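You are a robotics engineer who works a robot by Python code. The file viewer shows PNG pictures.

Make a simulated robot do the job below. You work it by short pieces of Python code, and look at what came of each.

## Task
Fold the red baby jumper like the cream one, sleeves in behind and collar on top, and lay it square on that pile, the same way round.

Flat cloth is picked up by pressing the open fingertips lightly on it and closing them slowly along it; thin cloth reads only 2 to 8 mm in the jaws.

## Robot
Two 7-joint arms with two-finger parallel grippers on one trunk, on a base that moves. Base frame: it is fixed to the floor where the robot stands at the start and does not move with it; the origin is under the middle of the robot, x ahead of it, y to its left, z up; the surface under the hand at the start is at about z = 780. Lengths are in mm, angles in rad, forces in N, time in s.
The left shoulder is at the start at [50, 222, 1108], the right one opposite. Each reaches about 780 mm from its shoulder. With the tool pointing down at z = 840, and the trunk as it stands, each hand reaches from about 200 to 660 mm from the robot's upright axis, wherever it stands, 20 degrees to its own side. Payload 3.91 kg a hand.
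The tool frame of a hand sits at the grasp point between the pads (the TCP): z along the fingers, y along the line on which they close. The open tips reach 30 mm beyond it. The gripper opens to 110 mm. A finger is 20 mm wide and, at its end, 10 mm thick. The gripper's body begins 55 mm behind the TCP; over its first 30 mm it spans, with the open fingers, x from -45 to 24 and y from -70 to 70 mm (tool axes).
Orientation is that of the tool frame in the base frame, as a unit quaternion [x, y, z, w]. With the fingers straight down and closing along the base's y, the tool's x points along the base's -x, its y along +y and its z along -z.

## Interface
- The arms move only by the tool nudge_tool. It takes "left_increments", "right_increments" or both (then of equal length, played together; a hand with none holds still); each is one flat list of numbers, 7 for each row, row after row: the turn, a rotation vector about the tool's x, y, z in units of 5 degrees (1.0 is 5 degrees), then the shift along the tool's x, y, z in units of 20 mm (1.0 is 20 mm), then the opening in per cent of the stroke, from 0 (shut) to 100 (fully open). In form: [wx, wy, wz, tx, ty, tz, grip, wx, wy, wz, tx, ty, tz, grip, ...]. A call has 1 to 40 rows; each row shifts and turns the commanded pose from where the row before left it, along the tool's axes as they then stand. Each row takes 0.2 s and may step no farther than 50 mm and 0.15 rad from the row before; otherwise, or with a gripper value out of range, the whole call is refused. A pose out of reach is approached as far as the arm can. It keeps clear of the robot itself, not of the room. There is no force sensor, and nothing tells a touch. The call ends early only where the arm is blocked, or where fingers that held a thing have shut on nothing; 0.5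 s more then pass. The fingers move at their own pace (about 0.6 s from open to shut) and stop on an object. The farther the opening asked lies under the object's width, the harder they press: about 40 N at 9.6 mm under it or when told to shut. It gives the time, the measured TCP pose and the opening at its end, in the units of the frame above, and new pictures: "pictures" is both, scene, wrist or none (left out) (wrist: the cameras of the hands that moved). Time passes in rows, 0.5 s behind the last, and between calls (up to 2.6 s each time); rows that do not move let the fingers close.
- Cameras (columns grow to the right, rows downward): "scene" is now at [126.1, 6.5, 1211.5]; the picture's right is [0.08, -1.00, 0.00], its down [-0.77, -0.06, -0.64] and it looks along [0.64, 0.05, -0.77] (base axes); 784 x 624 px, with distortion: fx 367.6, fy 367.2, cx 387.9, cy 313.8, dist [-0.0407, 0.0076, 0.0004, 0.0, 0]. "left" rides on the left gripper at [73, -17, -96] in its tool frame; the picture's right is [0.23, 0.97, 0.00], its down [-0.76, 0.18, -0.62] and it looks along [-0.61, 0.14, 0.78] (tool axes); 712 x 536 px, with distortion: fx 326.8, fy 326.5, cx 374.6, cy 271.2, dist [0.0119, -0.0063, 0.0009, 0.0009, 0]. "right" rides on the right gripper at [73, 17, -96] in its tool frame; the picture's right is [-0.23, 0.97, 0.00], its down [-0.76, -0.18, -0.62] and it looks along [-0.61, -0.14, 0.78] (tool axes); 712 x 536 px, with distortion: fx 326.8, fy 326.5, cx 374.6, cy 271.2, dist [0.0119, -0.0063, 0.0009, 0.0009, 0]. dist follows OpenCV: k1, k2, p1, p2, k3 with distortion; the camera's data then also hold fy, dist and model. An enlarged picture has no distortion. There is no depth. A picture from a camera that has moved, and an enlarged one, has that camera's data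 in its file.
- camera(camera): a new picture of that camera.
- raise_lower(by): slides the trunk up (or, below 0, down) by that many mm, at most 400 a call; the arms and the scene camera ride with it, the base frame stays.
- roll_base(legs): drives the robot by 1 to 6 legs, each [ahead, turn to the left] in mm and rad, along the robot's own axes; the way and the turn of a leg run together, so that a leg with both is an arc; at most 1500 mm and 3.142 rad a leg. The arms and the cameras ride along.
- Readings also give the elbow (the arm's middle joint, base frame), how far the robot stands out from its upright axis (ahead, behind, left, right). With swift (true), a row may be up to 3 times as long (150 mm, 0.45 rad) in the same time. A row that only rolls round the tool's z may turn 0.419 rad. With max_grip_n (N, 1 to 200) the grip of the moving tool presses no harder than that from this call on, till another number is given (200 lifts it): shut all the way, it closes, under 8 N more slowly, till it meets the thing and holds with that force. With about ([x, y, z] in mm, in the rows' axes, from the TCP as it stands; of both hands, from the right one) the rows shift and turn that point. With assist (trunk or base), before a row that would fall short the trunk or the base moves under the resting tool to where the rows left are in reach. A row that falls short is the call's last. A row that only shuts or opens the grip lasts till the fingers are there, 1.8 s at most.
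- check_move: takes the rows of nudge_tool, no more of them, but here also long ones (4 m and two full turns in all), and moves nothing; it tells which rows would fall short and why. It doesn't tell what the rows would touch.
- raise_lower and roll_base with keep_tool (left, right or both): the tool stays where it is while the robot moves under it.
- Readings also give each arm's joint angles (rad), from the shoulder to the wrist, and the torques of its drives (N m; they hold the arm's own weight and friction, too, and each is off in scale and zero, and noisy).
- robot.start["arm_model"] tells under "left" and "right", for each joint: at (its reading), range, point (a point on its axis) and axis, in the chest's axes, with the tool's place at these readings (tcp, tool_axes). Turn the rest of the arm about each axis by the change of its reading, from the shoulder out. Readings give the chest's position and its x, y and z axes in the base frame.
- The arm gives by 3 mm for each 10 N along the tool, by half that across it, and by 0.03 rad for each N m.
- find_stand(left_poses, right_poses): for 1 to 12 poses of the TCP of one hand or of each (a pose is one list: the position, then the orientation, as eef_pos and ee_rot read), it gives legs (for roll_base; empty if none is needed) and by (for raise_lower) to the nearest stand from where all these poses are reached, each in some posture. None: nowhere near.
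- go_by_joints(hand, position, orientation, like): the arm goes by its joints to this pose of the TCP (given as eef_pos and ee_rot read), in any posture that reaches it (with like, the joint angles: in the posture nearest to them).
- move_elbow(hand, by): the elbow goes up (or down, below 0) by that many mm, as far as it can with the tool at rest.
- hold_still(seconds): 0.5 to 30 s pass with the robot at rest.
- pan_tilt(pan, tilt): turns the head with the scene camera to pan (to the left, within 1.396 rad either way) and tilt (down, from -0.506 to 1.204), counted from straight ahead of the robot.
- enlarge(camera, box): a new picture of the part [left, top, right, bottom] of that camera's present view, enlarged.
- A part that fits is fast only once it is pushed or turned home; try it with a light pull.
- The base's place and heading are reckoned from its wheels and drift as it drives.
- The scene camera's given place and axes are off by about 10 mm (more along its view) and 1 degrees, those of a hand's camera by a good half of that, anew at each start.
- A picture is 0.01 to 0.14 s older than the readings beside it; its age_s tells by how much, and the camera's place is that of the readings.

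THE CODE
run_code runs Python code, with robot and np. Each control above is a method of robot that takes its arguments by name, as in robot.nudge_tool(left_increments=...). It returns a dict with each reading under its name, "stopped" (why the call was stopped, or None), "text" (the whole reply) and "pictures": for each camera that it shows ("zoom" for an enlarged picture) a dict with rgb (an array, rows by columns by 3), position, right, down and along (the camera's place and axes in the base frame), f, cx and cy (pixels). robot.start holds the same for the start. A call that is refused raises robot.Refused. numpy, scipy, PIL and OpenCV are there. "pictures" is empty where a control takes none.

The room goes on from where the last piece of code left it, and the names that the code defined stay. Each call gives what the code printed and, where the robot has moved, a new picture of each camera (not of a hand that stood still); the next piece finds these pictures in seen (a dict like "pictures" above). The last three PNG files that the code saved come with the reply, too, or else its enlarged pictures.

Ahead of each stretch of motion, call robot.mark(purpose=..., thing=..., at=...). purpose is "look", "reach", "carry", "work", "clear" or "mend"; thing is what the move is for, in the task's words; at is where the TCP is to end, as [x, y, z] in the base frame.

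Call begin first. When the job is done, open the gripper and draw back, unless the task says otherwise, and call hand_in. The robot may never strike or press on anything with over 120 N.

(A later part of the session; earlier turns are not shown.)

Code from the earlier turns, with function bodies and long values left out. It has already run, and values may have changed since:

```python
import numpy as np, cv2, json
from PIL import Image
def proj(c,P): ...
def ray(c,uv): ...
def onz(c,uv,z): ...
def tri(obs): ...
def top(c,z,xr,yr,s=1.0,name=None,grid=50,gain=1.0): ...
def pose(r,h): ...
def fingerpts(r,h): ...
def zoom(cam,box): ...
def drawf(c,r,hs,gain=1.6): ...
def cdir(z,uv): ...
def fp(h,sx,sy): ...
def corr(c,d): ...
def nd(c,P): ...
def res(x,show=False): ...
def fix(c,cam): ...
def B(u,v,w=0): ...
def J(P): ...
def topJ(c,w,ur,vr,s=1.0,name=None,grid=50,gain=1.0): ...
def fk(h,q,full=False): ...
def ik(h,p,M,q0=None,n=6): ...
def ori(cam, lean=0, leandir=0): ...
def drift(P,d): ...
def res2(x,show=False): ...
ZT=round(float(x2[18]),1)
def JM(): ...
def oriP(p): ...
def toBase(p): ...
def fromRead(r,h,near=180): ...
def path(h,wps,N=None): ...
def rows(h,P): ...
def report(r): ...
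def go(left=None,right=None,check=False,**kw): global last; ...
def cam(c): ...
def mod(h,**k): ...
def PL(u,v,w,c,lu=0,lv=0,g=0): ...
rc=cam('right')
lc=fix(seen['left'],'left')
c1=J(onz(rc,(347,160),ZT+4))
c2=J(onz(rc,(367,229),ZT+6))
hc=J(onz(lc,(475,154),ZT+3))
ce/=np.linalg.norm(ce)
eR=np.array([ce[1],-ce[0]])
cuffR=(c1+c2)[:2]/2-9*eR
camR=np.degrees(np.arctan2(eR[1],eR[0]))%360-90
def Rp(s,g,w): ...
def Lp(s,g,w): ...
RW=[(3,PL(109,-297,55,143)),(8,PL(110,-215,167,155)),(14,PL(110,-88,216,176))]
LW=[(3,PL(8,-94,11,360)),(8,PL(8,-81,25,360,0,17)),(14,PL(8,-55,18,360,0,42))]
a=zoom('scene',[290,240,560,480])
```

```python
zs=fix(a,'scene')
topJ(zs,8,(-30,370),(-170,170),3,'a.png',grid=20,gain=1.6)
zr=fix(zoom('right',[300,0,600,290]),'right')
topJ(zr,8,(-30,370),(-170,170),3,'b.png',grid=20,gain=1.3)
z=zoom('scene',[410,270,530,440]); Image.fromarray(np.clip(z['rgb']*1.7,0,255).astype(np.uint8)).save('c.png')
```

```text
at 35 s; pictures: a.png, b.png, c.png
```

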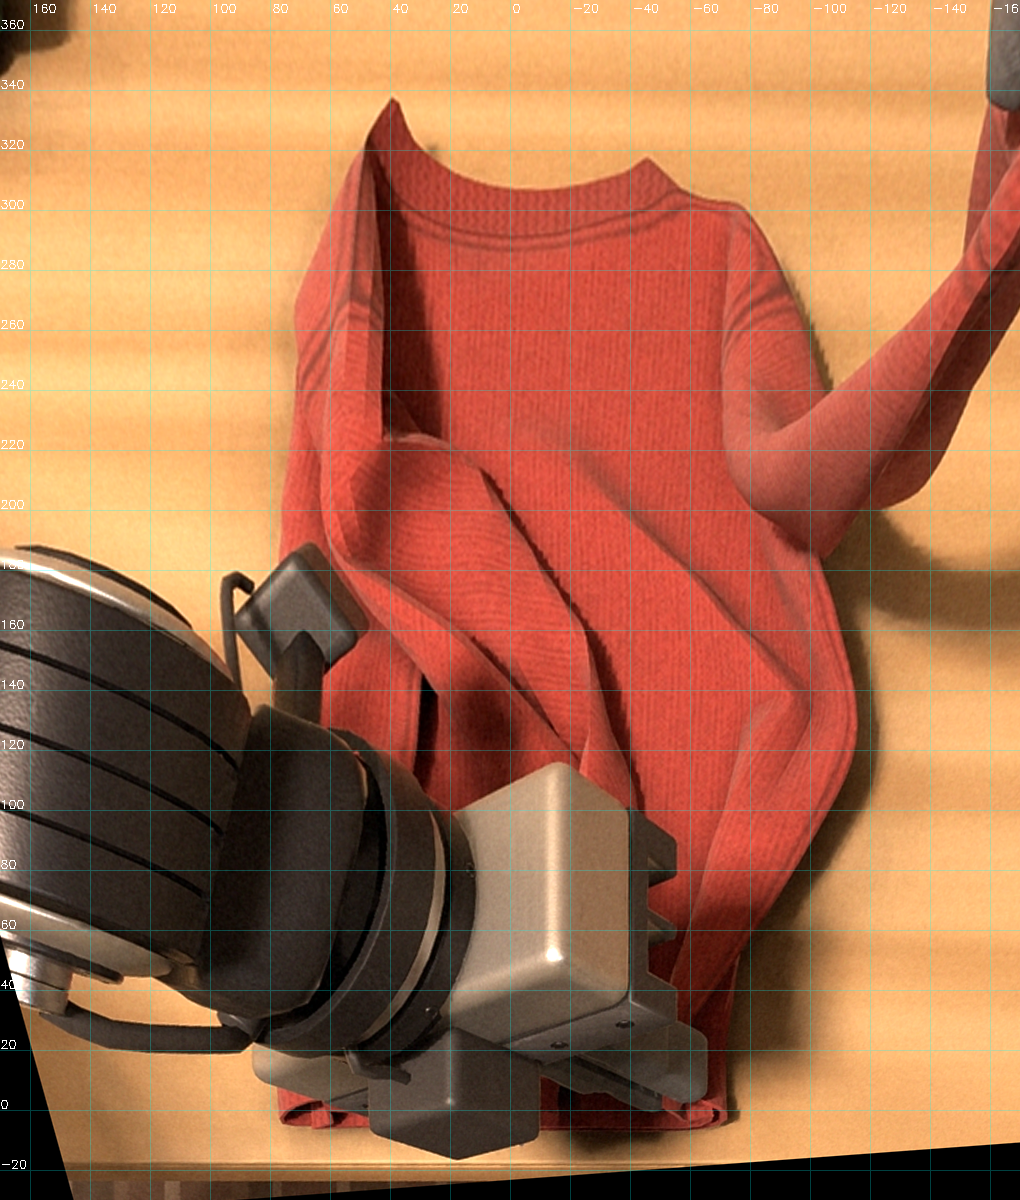

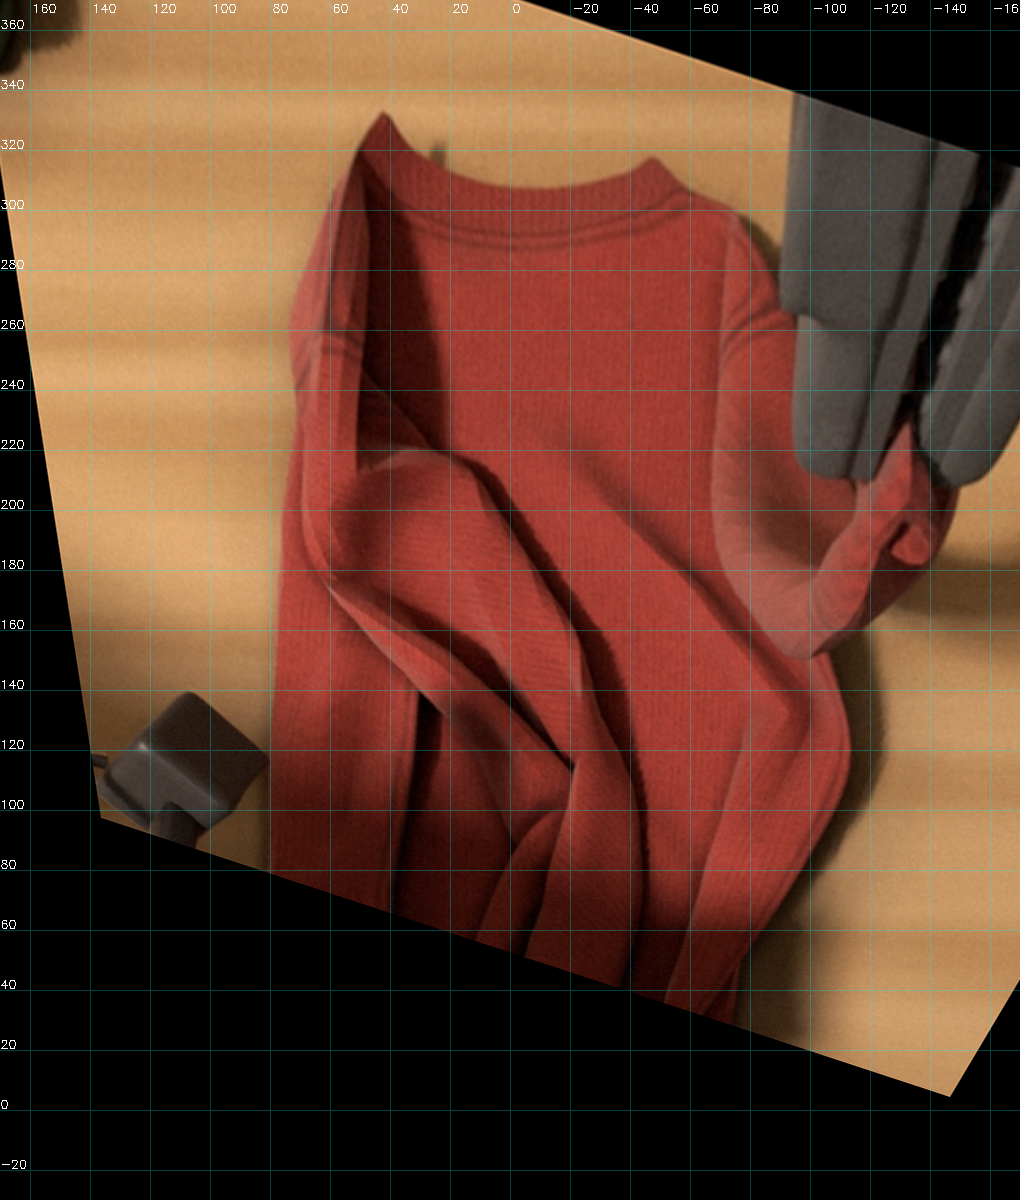

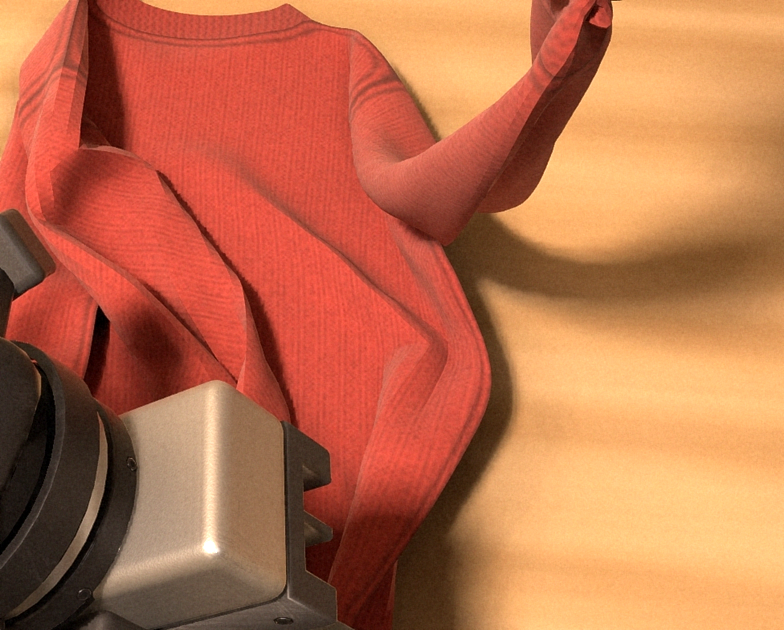

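```python
RW=[(6,PL(160,-68,220,180)),(12,PL(172,-10,203,186))]
r=go(right=RW)
a=zoom('scene',[320,240,540,480])
zr=fix(zoom('right',[280,0,600,290]),'right')
topJ(zr,8,(-30,370),(-170,170),3,'b.png',grid=20,gain=1.3)
topJ(fix(a,'scene'),8,(-30,370),(-170,170),3,'a.png',grid=20,gain=1.6)
```

```text
left [  7.1 -55.1  17.7 359.9  -0.   41.8   2.6] err [-0.9 -0.1 -0.3 -0.1 -0.  -0.2  2.6] 
   q [1.471, 0.517, -2.058, 2.196, -2.265, 0.497, 1.976] tq [10.08, 0.15, 4.38, 1.91, -0.15, -0.63, -0.04] elb [ 42. 355. 293.]
right [172.3 -10.7 202.6 185.8  -0.1   0.1   2.2] err [ 0.3 -0.7 -0.4 -0.2 -0.1  0.1  2.2] 
   q [1.908, 0.251, -1.707, 1.503, -1.244, 1.546, -2.012] tq [11.06, 0.76, 7.21, -1.63, -0.15, -0.11, 0.07] elb [  58. -275.  423.]
stopped None chest [-271.     0.2  329.3] t 37.6
at 38 s; pictures: scene, right, b.png, a.png
```

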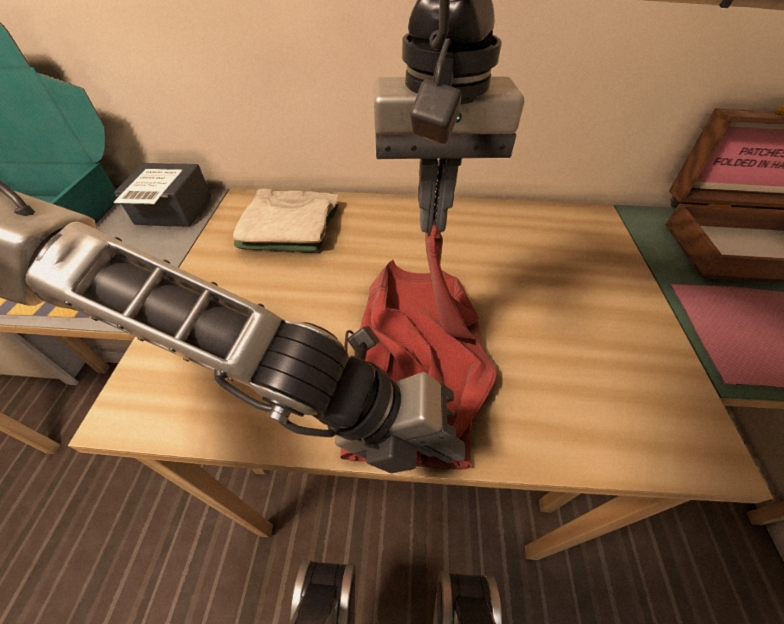

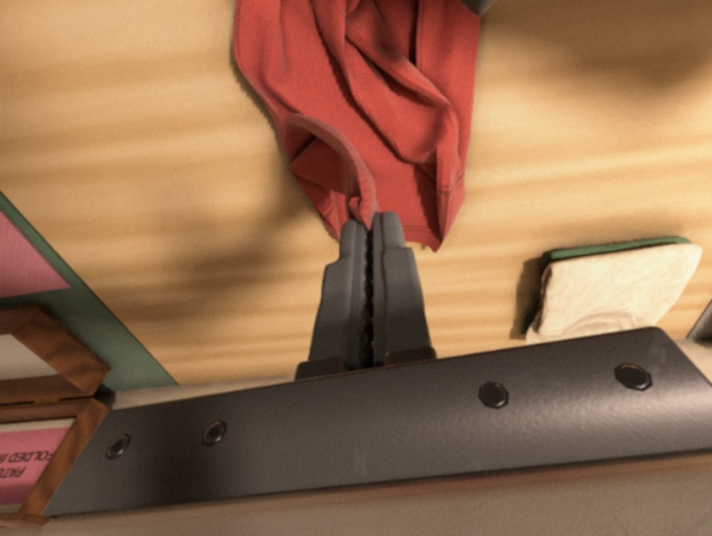

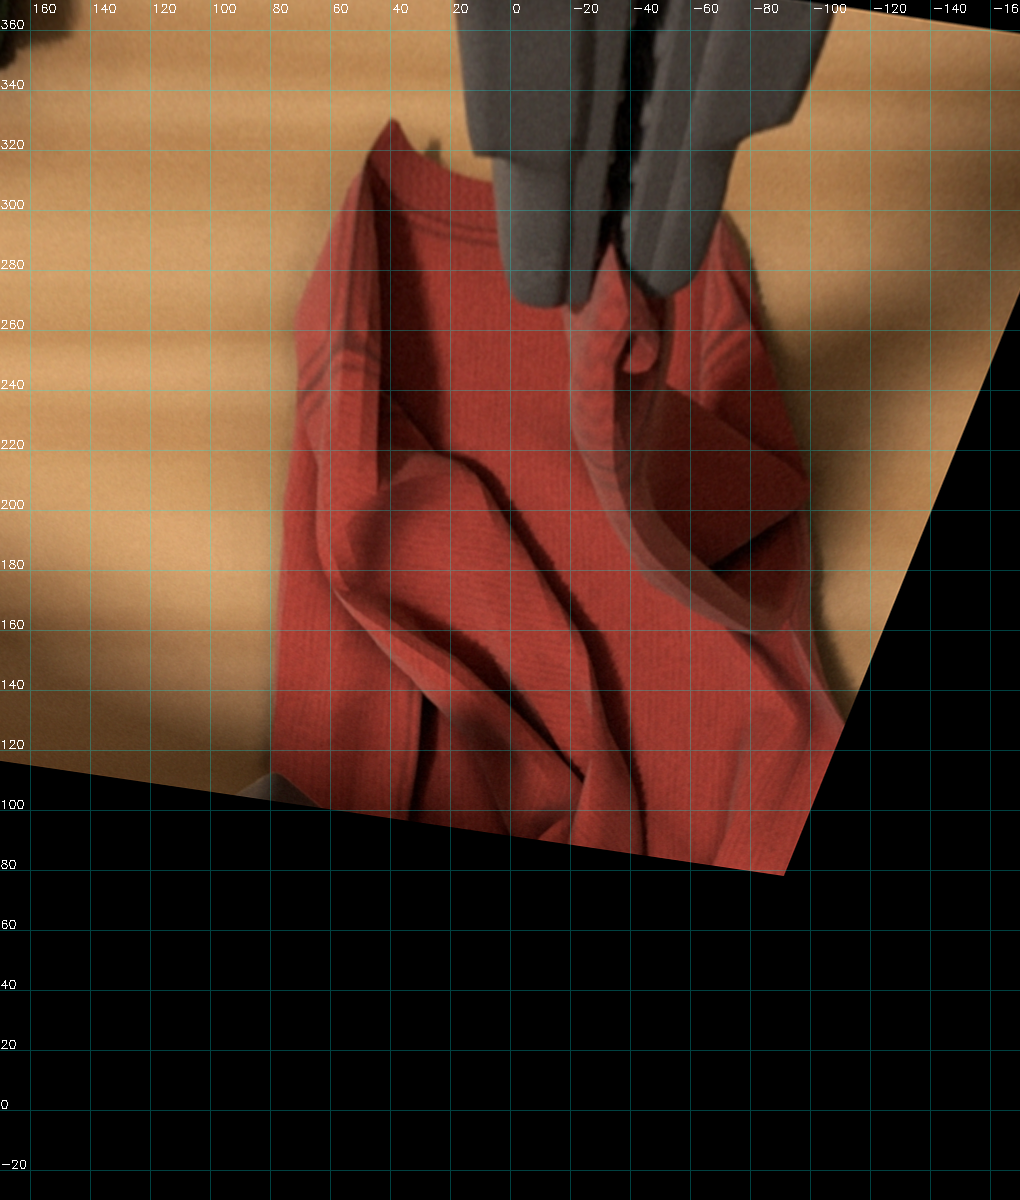

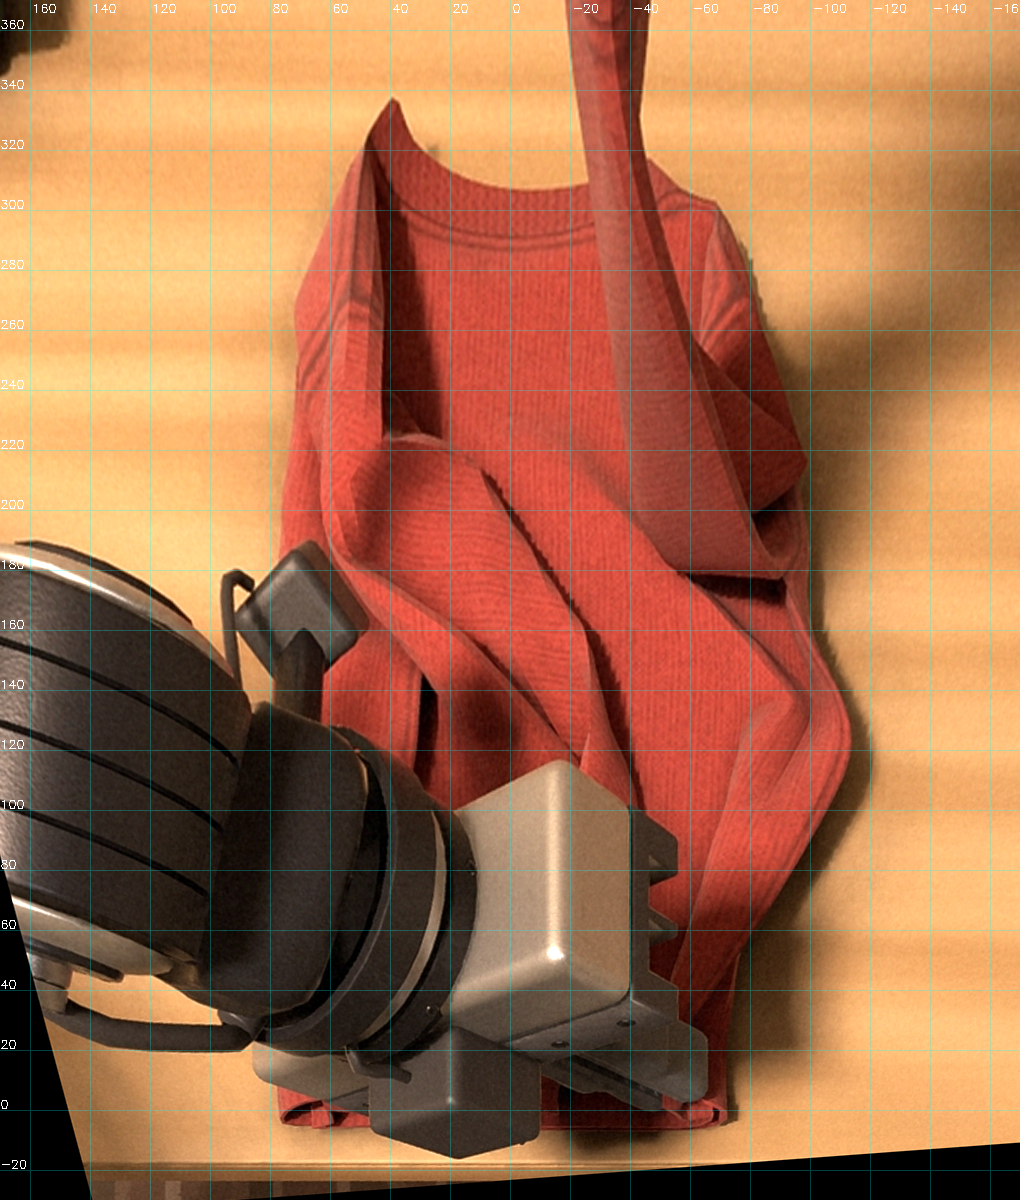

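```python
RW=[(10,PL(252,40,182,200))]
go(right=RW,check=True)
r=go(right=RW)
a=zoom('scene',[320,240,540,480])
topJ(fix(a,'scene'),8,(-30,370),(-170,170),3,'a.png',grid=20,gain=1.6)
```

```text
every row is in reach
left [  7.  -55.1  17.7 359.9  -0.   41.8   2.6] err [-1.  -0.1 -0.3 -0.1 -0.  -0.2  2.6] 
   q [1.471, 0.517, -2.058, 2.196, -2.265, 0.499, 1.976] tq [10.37, 0.31, 4.39, 1.96, -0.14, -0.66, -0.04] elb [ 42. 355. 293.]
right [253.   39.5 181.9 199.7   0.2   0.2   2.2] err [ 1.  -0.5 -0.1 -0.3  0.2  0.2  2.2] 
   q [1.789, -0.066, -1.71, 0.887, -1.306, 1.595, -2.541] tq [12.59, 0.92, 5.57, -1.22, -0.2, 0.0, 0.07] elb [  69. -182.  390.]
stopped None chest [-271.1    0.3  329.3] t 40.4
at 41 s; pictures: scene, right, a.png
```

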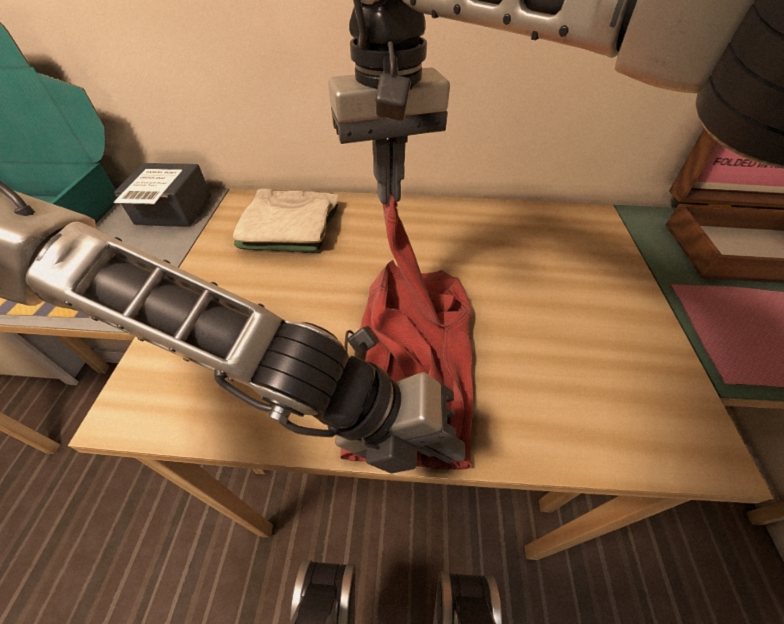

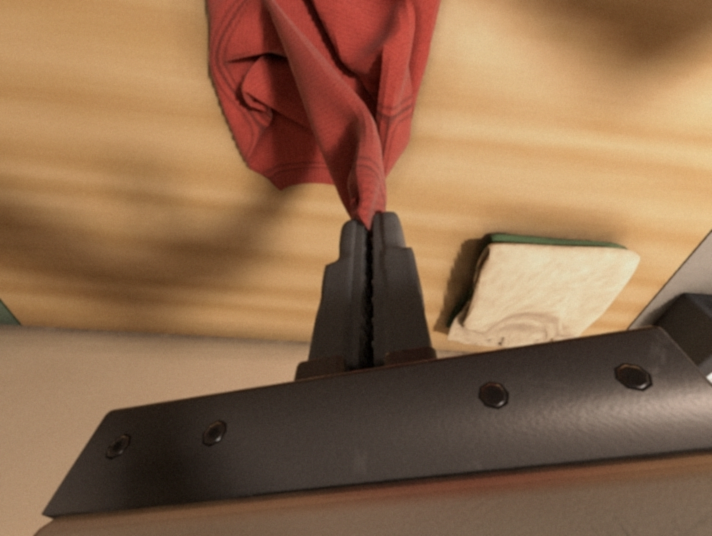

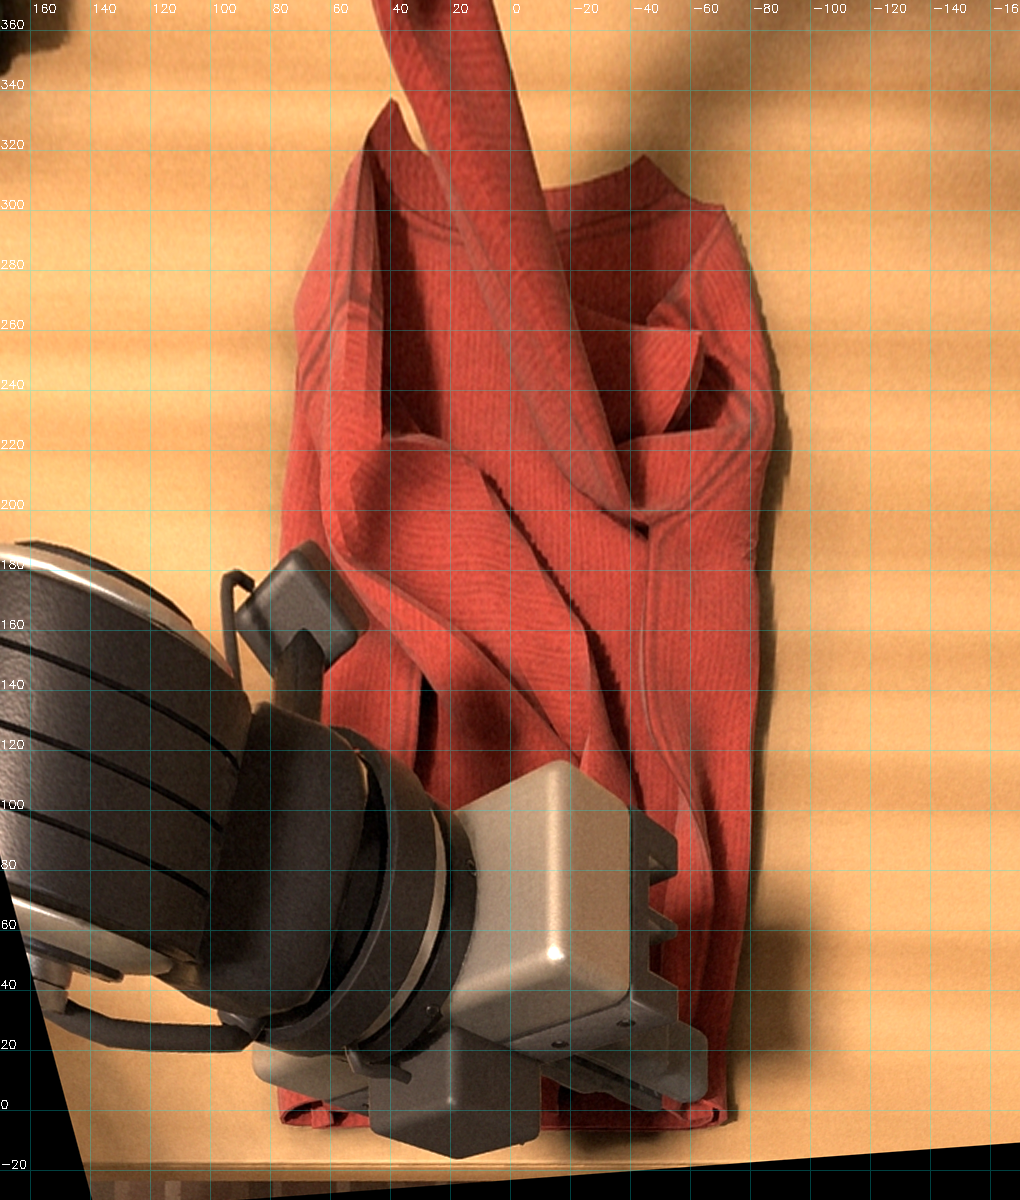

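```python
LW=[(3,PL(6,-49,18,360,0,42,0)),(5,PL(6,-49,18,360,0,42,14)),(8,PL(6,-12,58,360,0,40,16)),(15,PL(50,170,105,398,0,22,26)),(24,PL(190,265,110,448,0,0,36))]
RW=[(12,PL(252,40,182,200)),(18,PL(215,75,160,203)),(24,PL(150,88,128,205))]
go(LW,RW,check=True)
r=go(LW,RW)
a=zoom('scene',[320,240,540,480])
topJ(fix(a,'scene'),8,(-30,370),(-170,170),3,'a.png',grid=20,gain=1.6)
```

```text
every row is in reach
left [189.8 264.4 109.9 448.   -0.    0.2  35.1] err [-0.2 -0.6 -0.1  0.  -0.   0.2 -0.9] 
   q [1.993, 0.857, -2.154, 1.712, -1.323, 1.286, 2.272] tq [11.63, -1.6, 4.54, -1.38, -0.11, -0.08, -0.07] elb [-29. 438. 405.]
right [150.5  87.9 127.6 204.7   0.2   0.1   2.2] err [ 0.5 -0.1 -0.4 -0.3  0.2  0.1  2.2] 
   q [1.761, -0.047, -1.754, 1.339, -1.337, 1.433, -2.218] tq [10.7, 1.3, 7.19, -1.19, -0.19, 0.03, 0.06] elb [  72. -187.  383.]
stopped None chest [-271.2    0.3  330.3] t 46.4
at 47 s; pictures: scene, right, left, a.png
```

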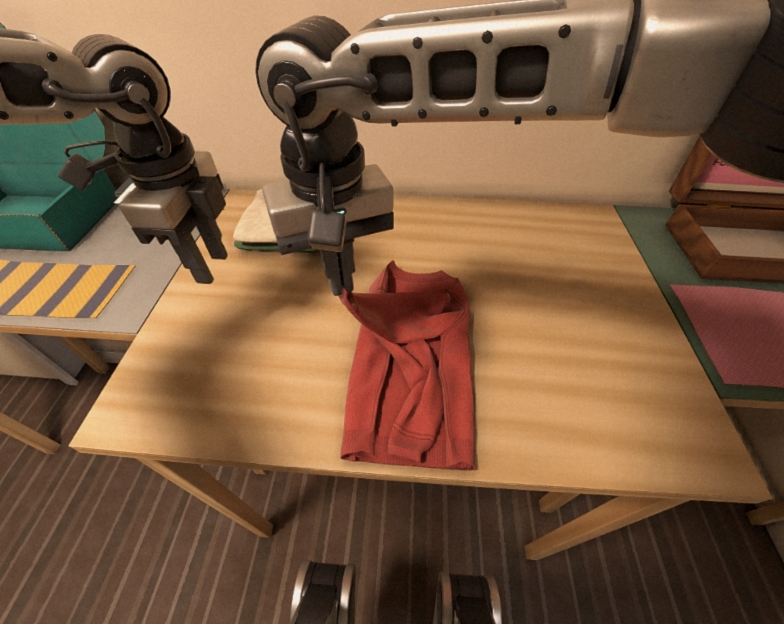

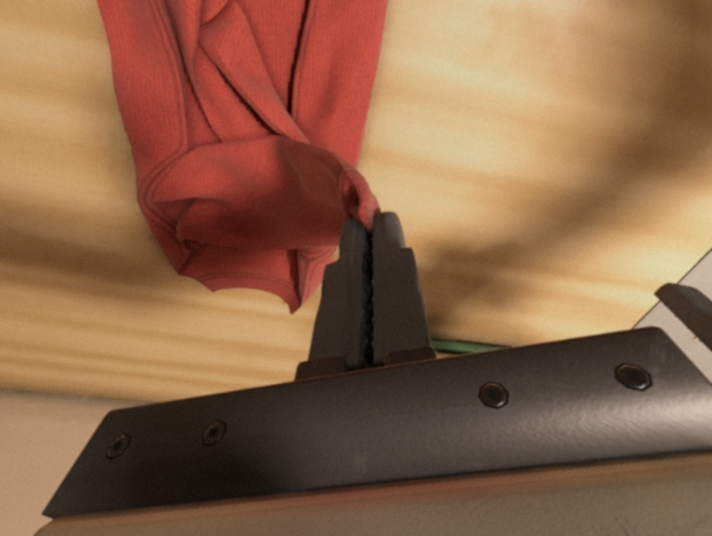

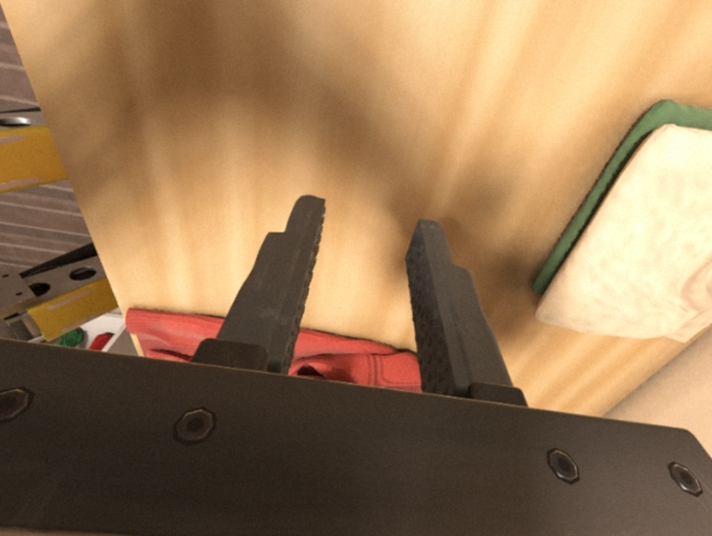

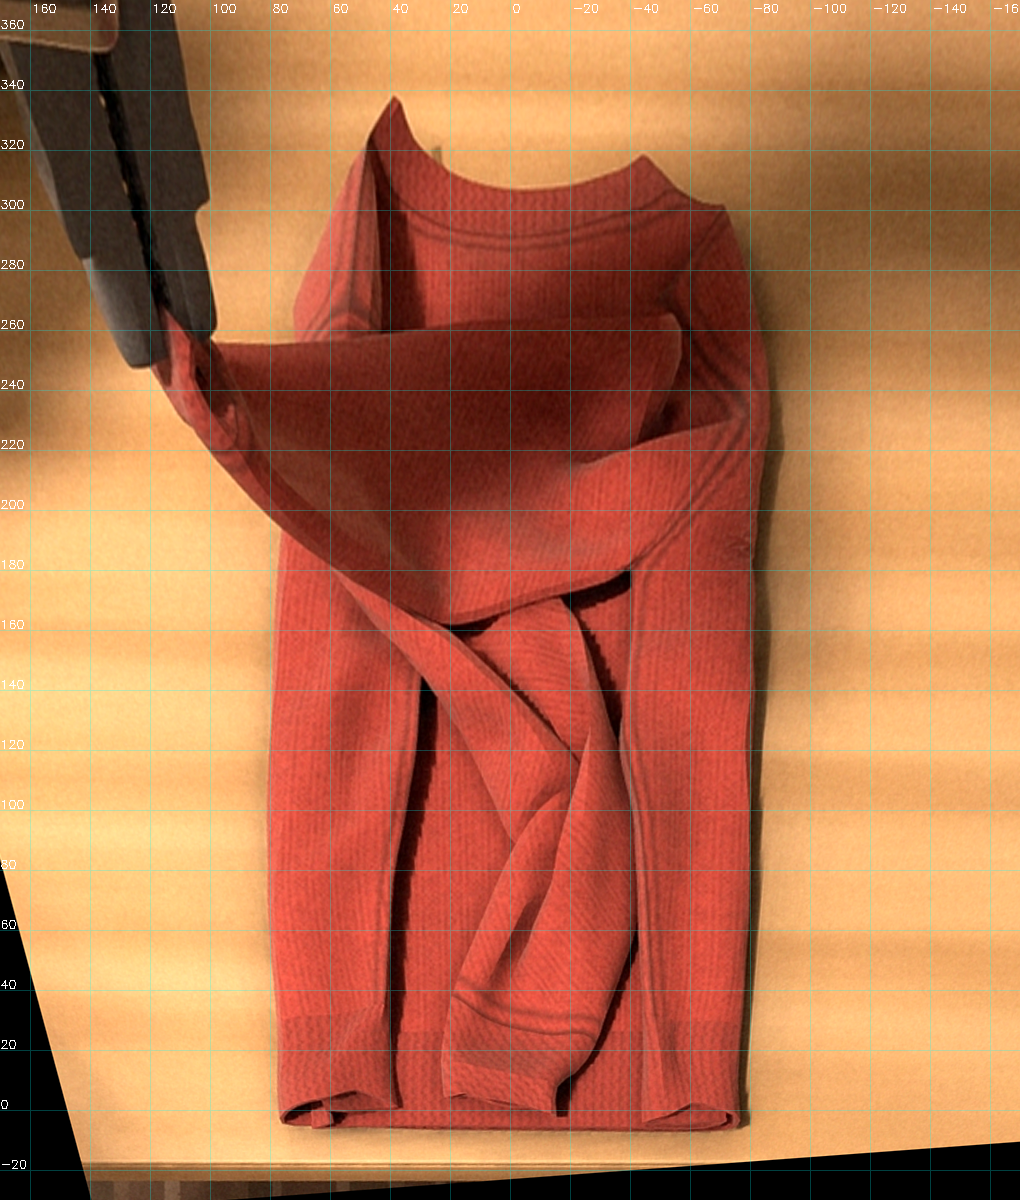

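```python
RW=[(6,PL(88,88,98,220,-4)),(11,PL(34,62,58,236,-10)),(16,PL(14,41,22,246,-15))]
go(right=RW,check=True)
robot.mark(purpose='work',thing='right sleeve of the red jumper',at=B(6,41,51).round().tolist())
r=go(right=RW)
a=zoom('scene',[320,240,540,480])
```

```text
every row is in reach
left [189.6 264.2 109.6 448.   -0.    0.3  35.1] err [-0.4 -0.8 -0.4  0.  -0.   0.3 -0.9] 
   q [1.993, 0.859, -2.154, 1.714, -1.325, 1.286, 2.271] tq [12.22, -1.95, 4.89, -1.79, -0.02, 0.01, -0.03] elb [-29. 438. 405.]
right [ 14.7  40.4  21.7 245.9 -15.   -0.1   2.2] err [ 0.7 -0.6 -0.3 -0.1 -0.  -0.1  2.2] 
   q [1.731, -0.051, -2.026, 2.08, -1.894, 1.236, -2.077] tq [7.82, 0.49, 6.14, -0.45, -0.21, 0.12, 0.0] elb [  74. -187.  369.]
stopped None chest [-271.     0.2  330.2] t 50.1
at 50 s; pictures: scene, right, 130_zoom.png
```

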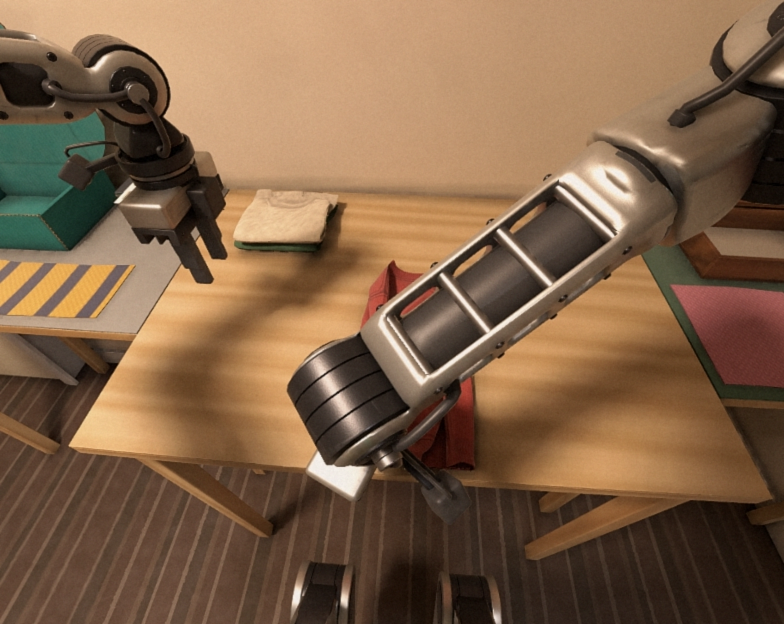

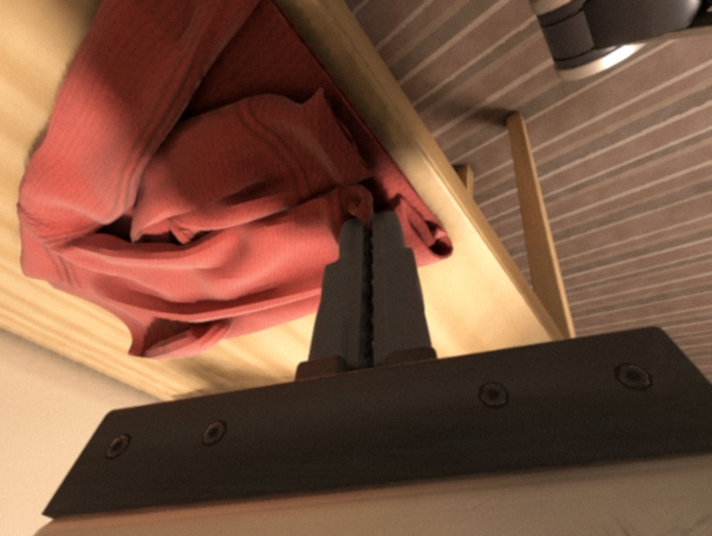

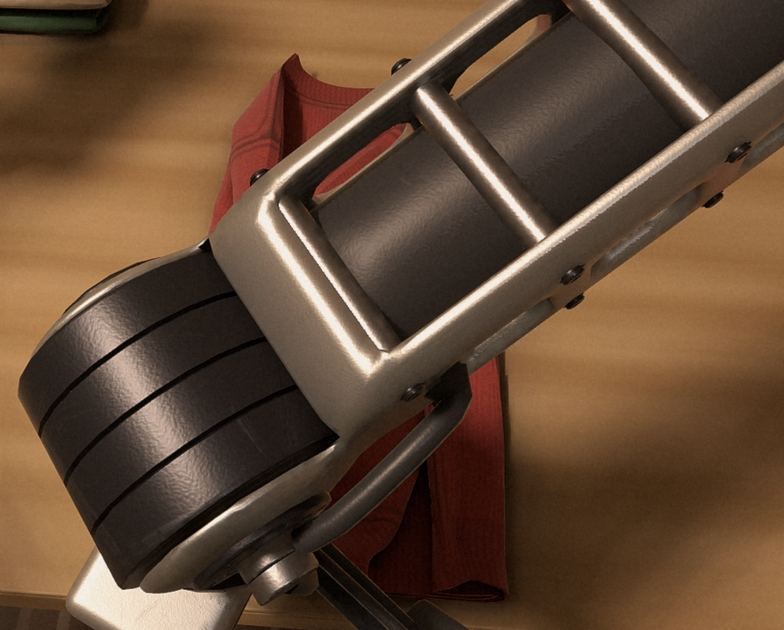

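```python
robot.mark(purpose='reach',thing='shoulders of the red jumper',at=B(280,-140,140).round().tolist())
RW=[(1,PL(13,41,21,246,-15,0,12)),(2,PL(11,41,21,246,-15,0,22)),(6,PL(6,38,62,238,-12,0,26)),(17,PL(120,-95,115,165,-4,-6,36)),(30,PL(275,-135,110,90,0,-16,44))]
LW=[(15,PL(235,215,112,359,0,6,40)),(30,PL(275,140,110,270,0,16,44))]
go(LW,RW,check=True)
```

```text
every row is in reach
at 50 s; pictures: scene
```

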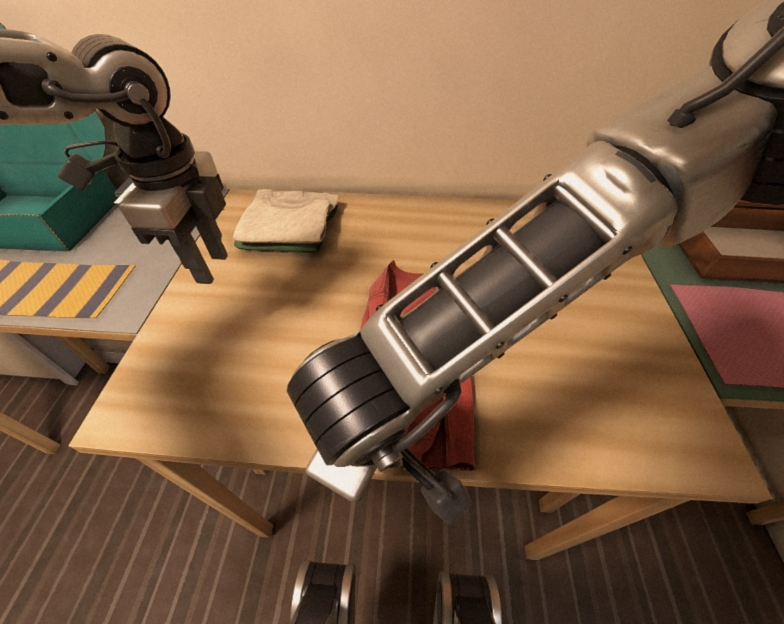

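```python
r=go(LW,RW)
a=zoom('scene',[320,240,540,480]); zs=fix(a,'scene')
topJ(zs,8,(-30,370),(-170,170),3,'a.png',grid=20,gain=1.6)
```

```text
left [274.6 139.9 109.4 270.   -0.1  15.9  44.4] err [-0.4 -0.1 -0.6 -0.  -0.1 -0.1  0.4] 
   q [1.649, 0.562, -1.738, 1.258, -1.248, 1.3, -0.93] tq [15.54, 0.51, 5.13, -0.5, 0.2, -0.23, 0.0] elb [ 40. 366. 347.]
right [ 275.9 -135.8  109.8   90.    -0.2  -15.9   44.4] err [ 0.9 -0.8 -0.2  0.  -0.2  0.1  0.4] 
   q [1.7, 0.557, -1.826, 1.264, -1.185, 1.255, -0.937] tq [12.72, -0.1, 7.17, -0.85, 0.09, -0.29, 0.1] elb [  42. -362.  359.]
stopped None chest [-271.1    0.3  330.2] t 56.5
at 56 s; pictures: scene, right, left, a.png
```

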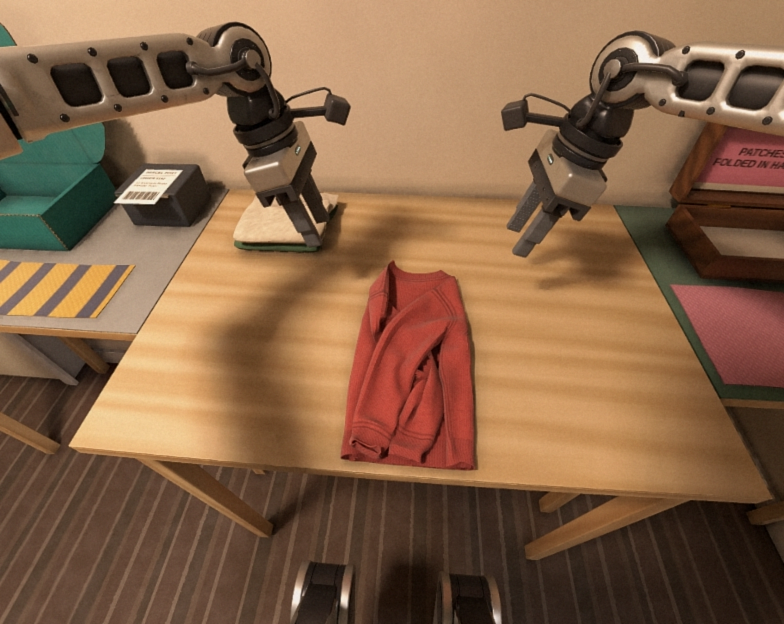

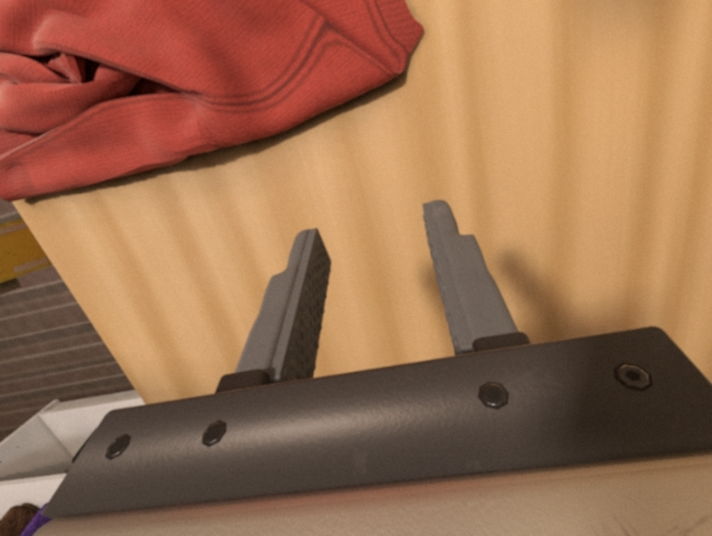

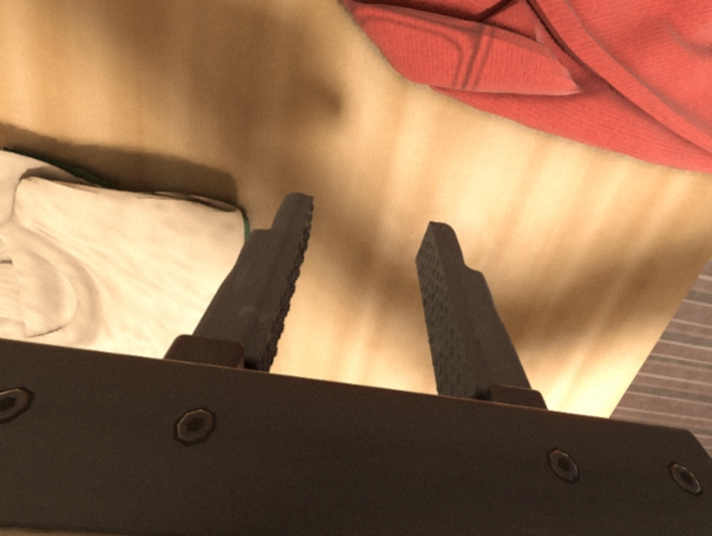

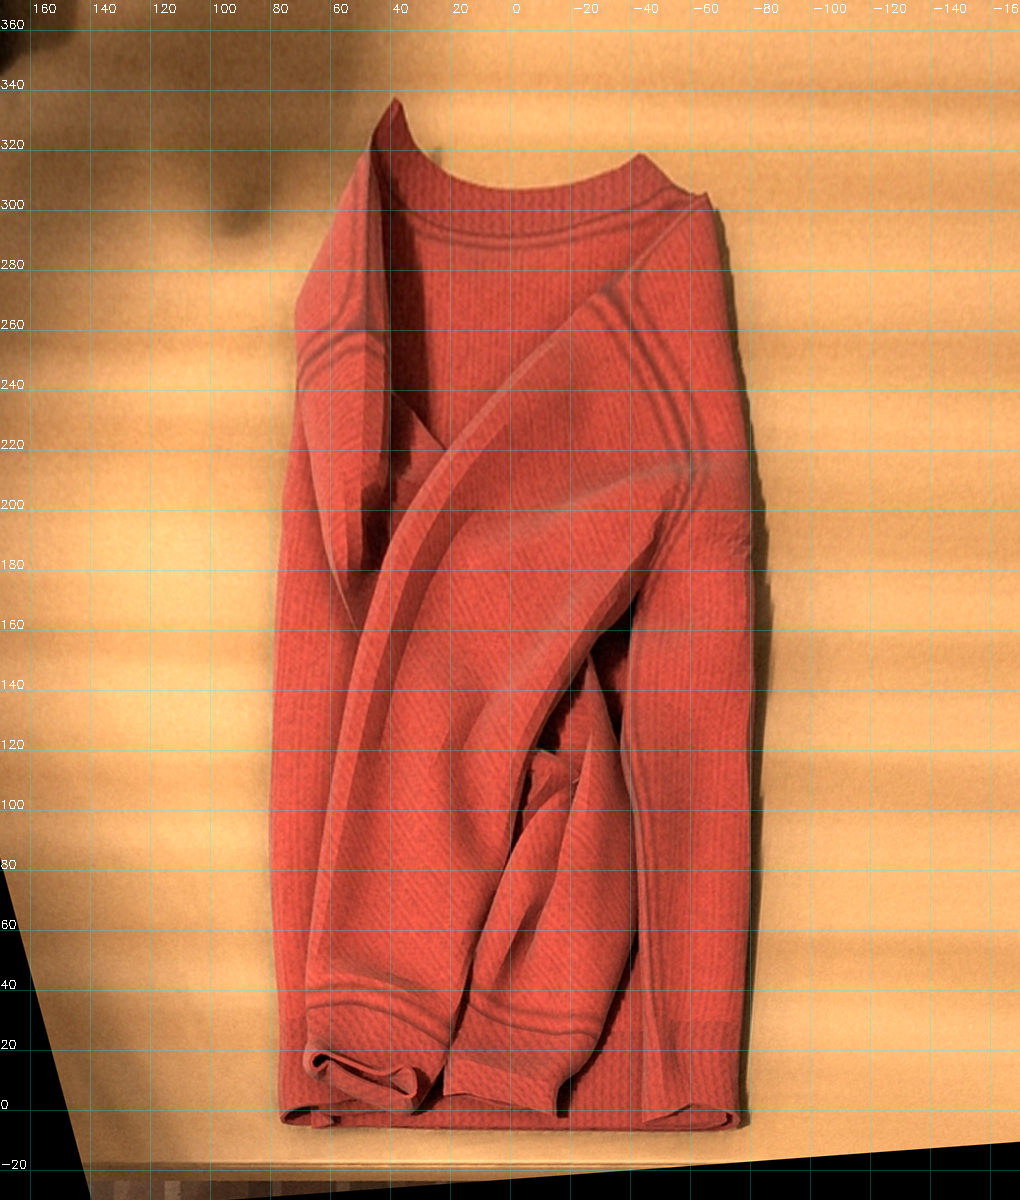

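```python
z1=fix(zoom('scene',[355,245,475,345]),'scene'); z2=fix(zoom('left',[320,0,640,160]),'left'); z3=fix(zoom('right',[150,0,450,170]),'right')
for z,n,g in ((z1,'a',1.6),(z2,'b',1.2),(z3,'c',1.3)): Image.fromarray(np.clip(z['rgb']*g,0,255).astype(np.uint8)).save(n+'.png')
```

```text
at 56 s; pictures: a.png, b.png, c.png
```

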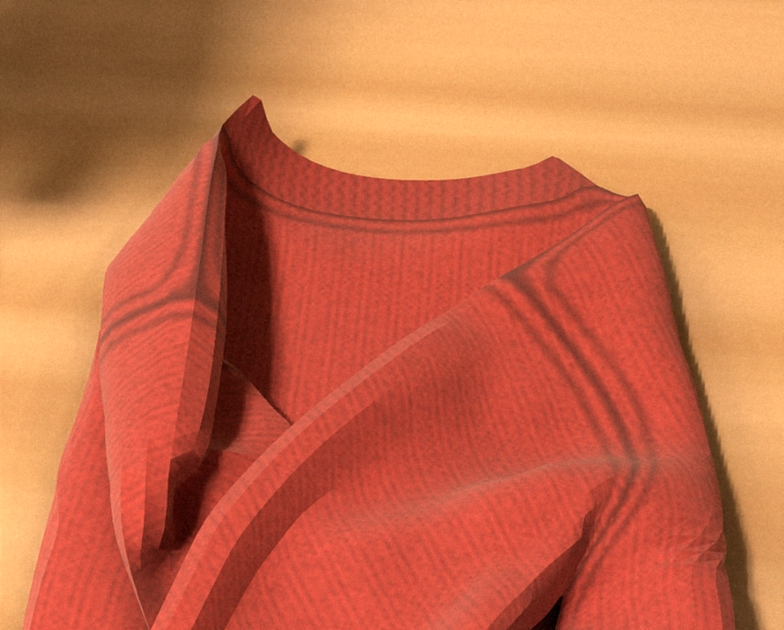

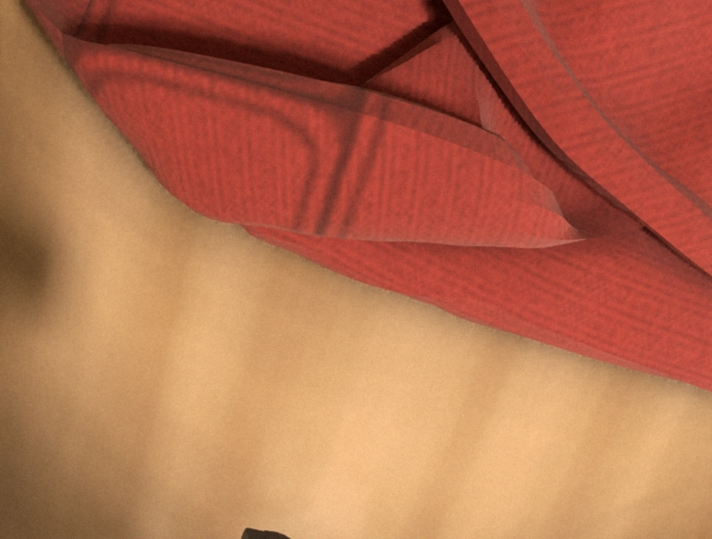

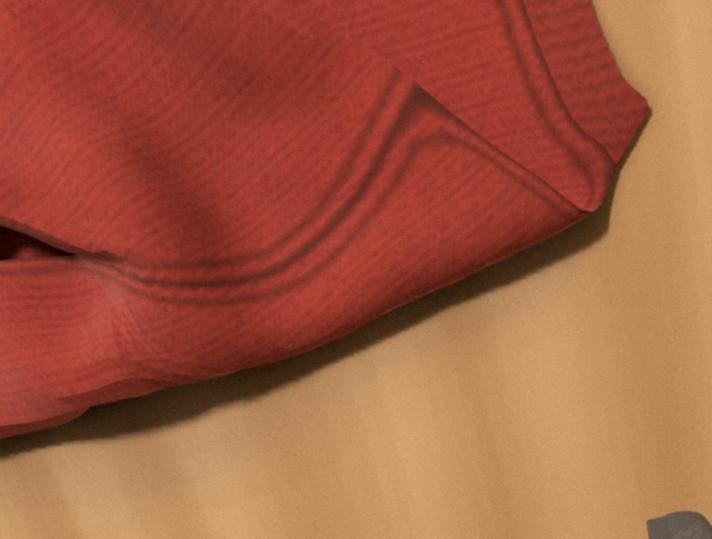

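```python
for n,p,z,q in [('L seam top',(196,298),z2,(363,112)),('L collar base',(222,131),z2,(64,35)),('L cone tip',(140,570),z2,(585,239)),('L inner',(226,362),z2,(362,82)),('L outer',(106,272),z2,(205,212)),
 ('R seam',(520,268),z3,(415,82)),('R corner',(638,195),z3,(590,211)),('R collar tip',(553,156),z3,(650,106)),('R pit',(613,482),z3,(100,253))]:
    P,e_=tri([(z1,p),(z,q)]); print(n,J(P).round(1),e_)
```

```text
L seam top [231.2  45.4  38.3] [[-1.1, 0.3], [0.2, -1.3]]
L collar base [301.2  44.3  27.3] [[-0.6, 0.2], [-0.1, -0.9]]
L cone tip [160.   53.2  25.5] [[-5.5, 1.1], [1.4, -5.3]]
L inner [228.   36.2  20.9] [[6.7, -2.4], [-0.6, 8.7]]
L outer [258.8  69.9  17. ] [[1.2, -0.3], [0.1, 1.5]]
R seam [267.2 -31.5  18.5] [[-7.3, -3.6], [-0.0, 10.5]]
R corner [303.6 -65.2   9.9] [[-0.5, -0.1], [-0.0, 0.6]]
R collar tip [323.9 -44.6   3.1] [[1.5, 0.8], [0.4, -2.3]]
R pit [184.  -49.7  37. ] [[-6.9, -2.2], [1.4, 7.3]]
at 56 s; pictures: none, as the robot has not moved
```

```python
robot.mark(purpose='mend',thing='left shoulder of the red jumper',at=B(243,36,49).round().tolist())
RW=[(9,PL(255,-40,95,35,0,-27,40)),(15,PL(244,30,58,1,0,-33,36)),(20,PL(243,51,26,0,0,-33,36))]
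go(right=RW,check=True)
r=go(right=RW)
a=zoom('right',[220,60,540,330]); b=zoom('scene',[345,240,475,350])
```

```text
every row is in reach
left [274.6 139.9 109.5 270.1  -0.   15.8  44.4] err [-0.4 -0.1 -0.5  0.1 -0.  -0.2  0.4] 
   q [1.651, 0.562, -1.738, 1.258, -1.246, 1.302, -0.929] tq [15.29, -0.06, 5.1, -0.89, 0.21, -0.19, -0.03] elb [ 40. 366. 347.]
right [243.6  50.3  25.9   0.   -0.2 -32.8  35.5] err [ 0.6 -0.7 -0.1  0.  -0.2  0.2 -0.5] 
   q [1.555, 0.25, -1.974, 1.227, -0.972, 0.754, 0.681] tq [12.46, -0.15, 7.17, -1.16, 0.25, -0.42, 0.08] elb [  72. -276.  317.]
stopped None chest [-271.2    0.3  329.5] t 60.8
at 61 s; pictures: scene, right, 142_zoom.png, 143_zoom.png
```

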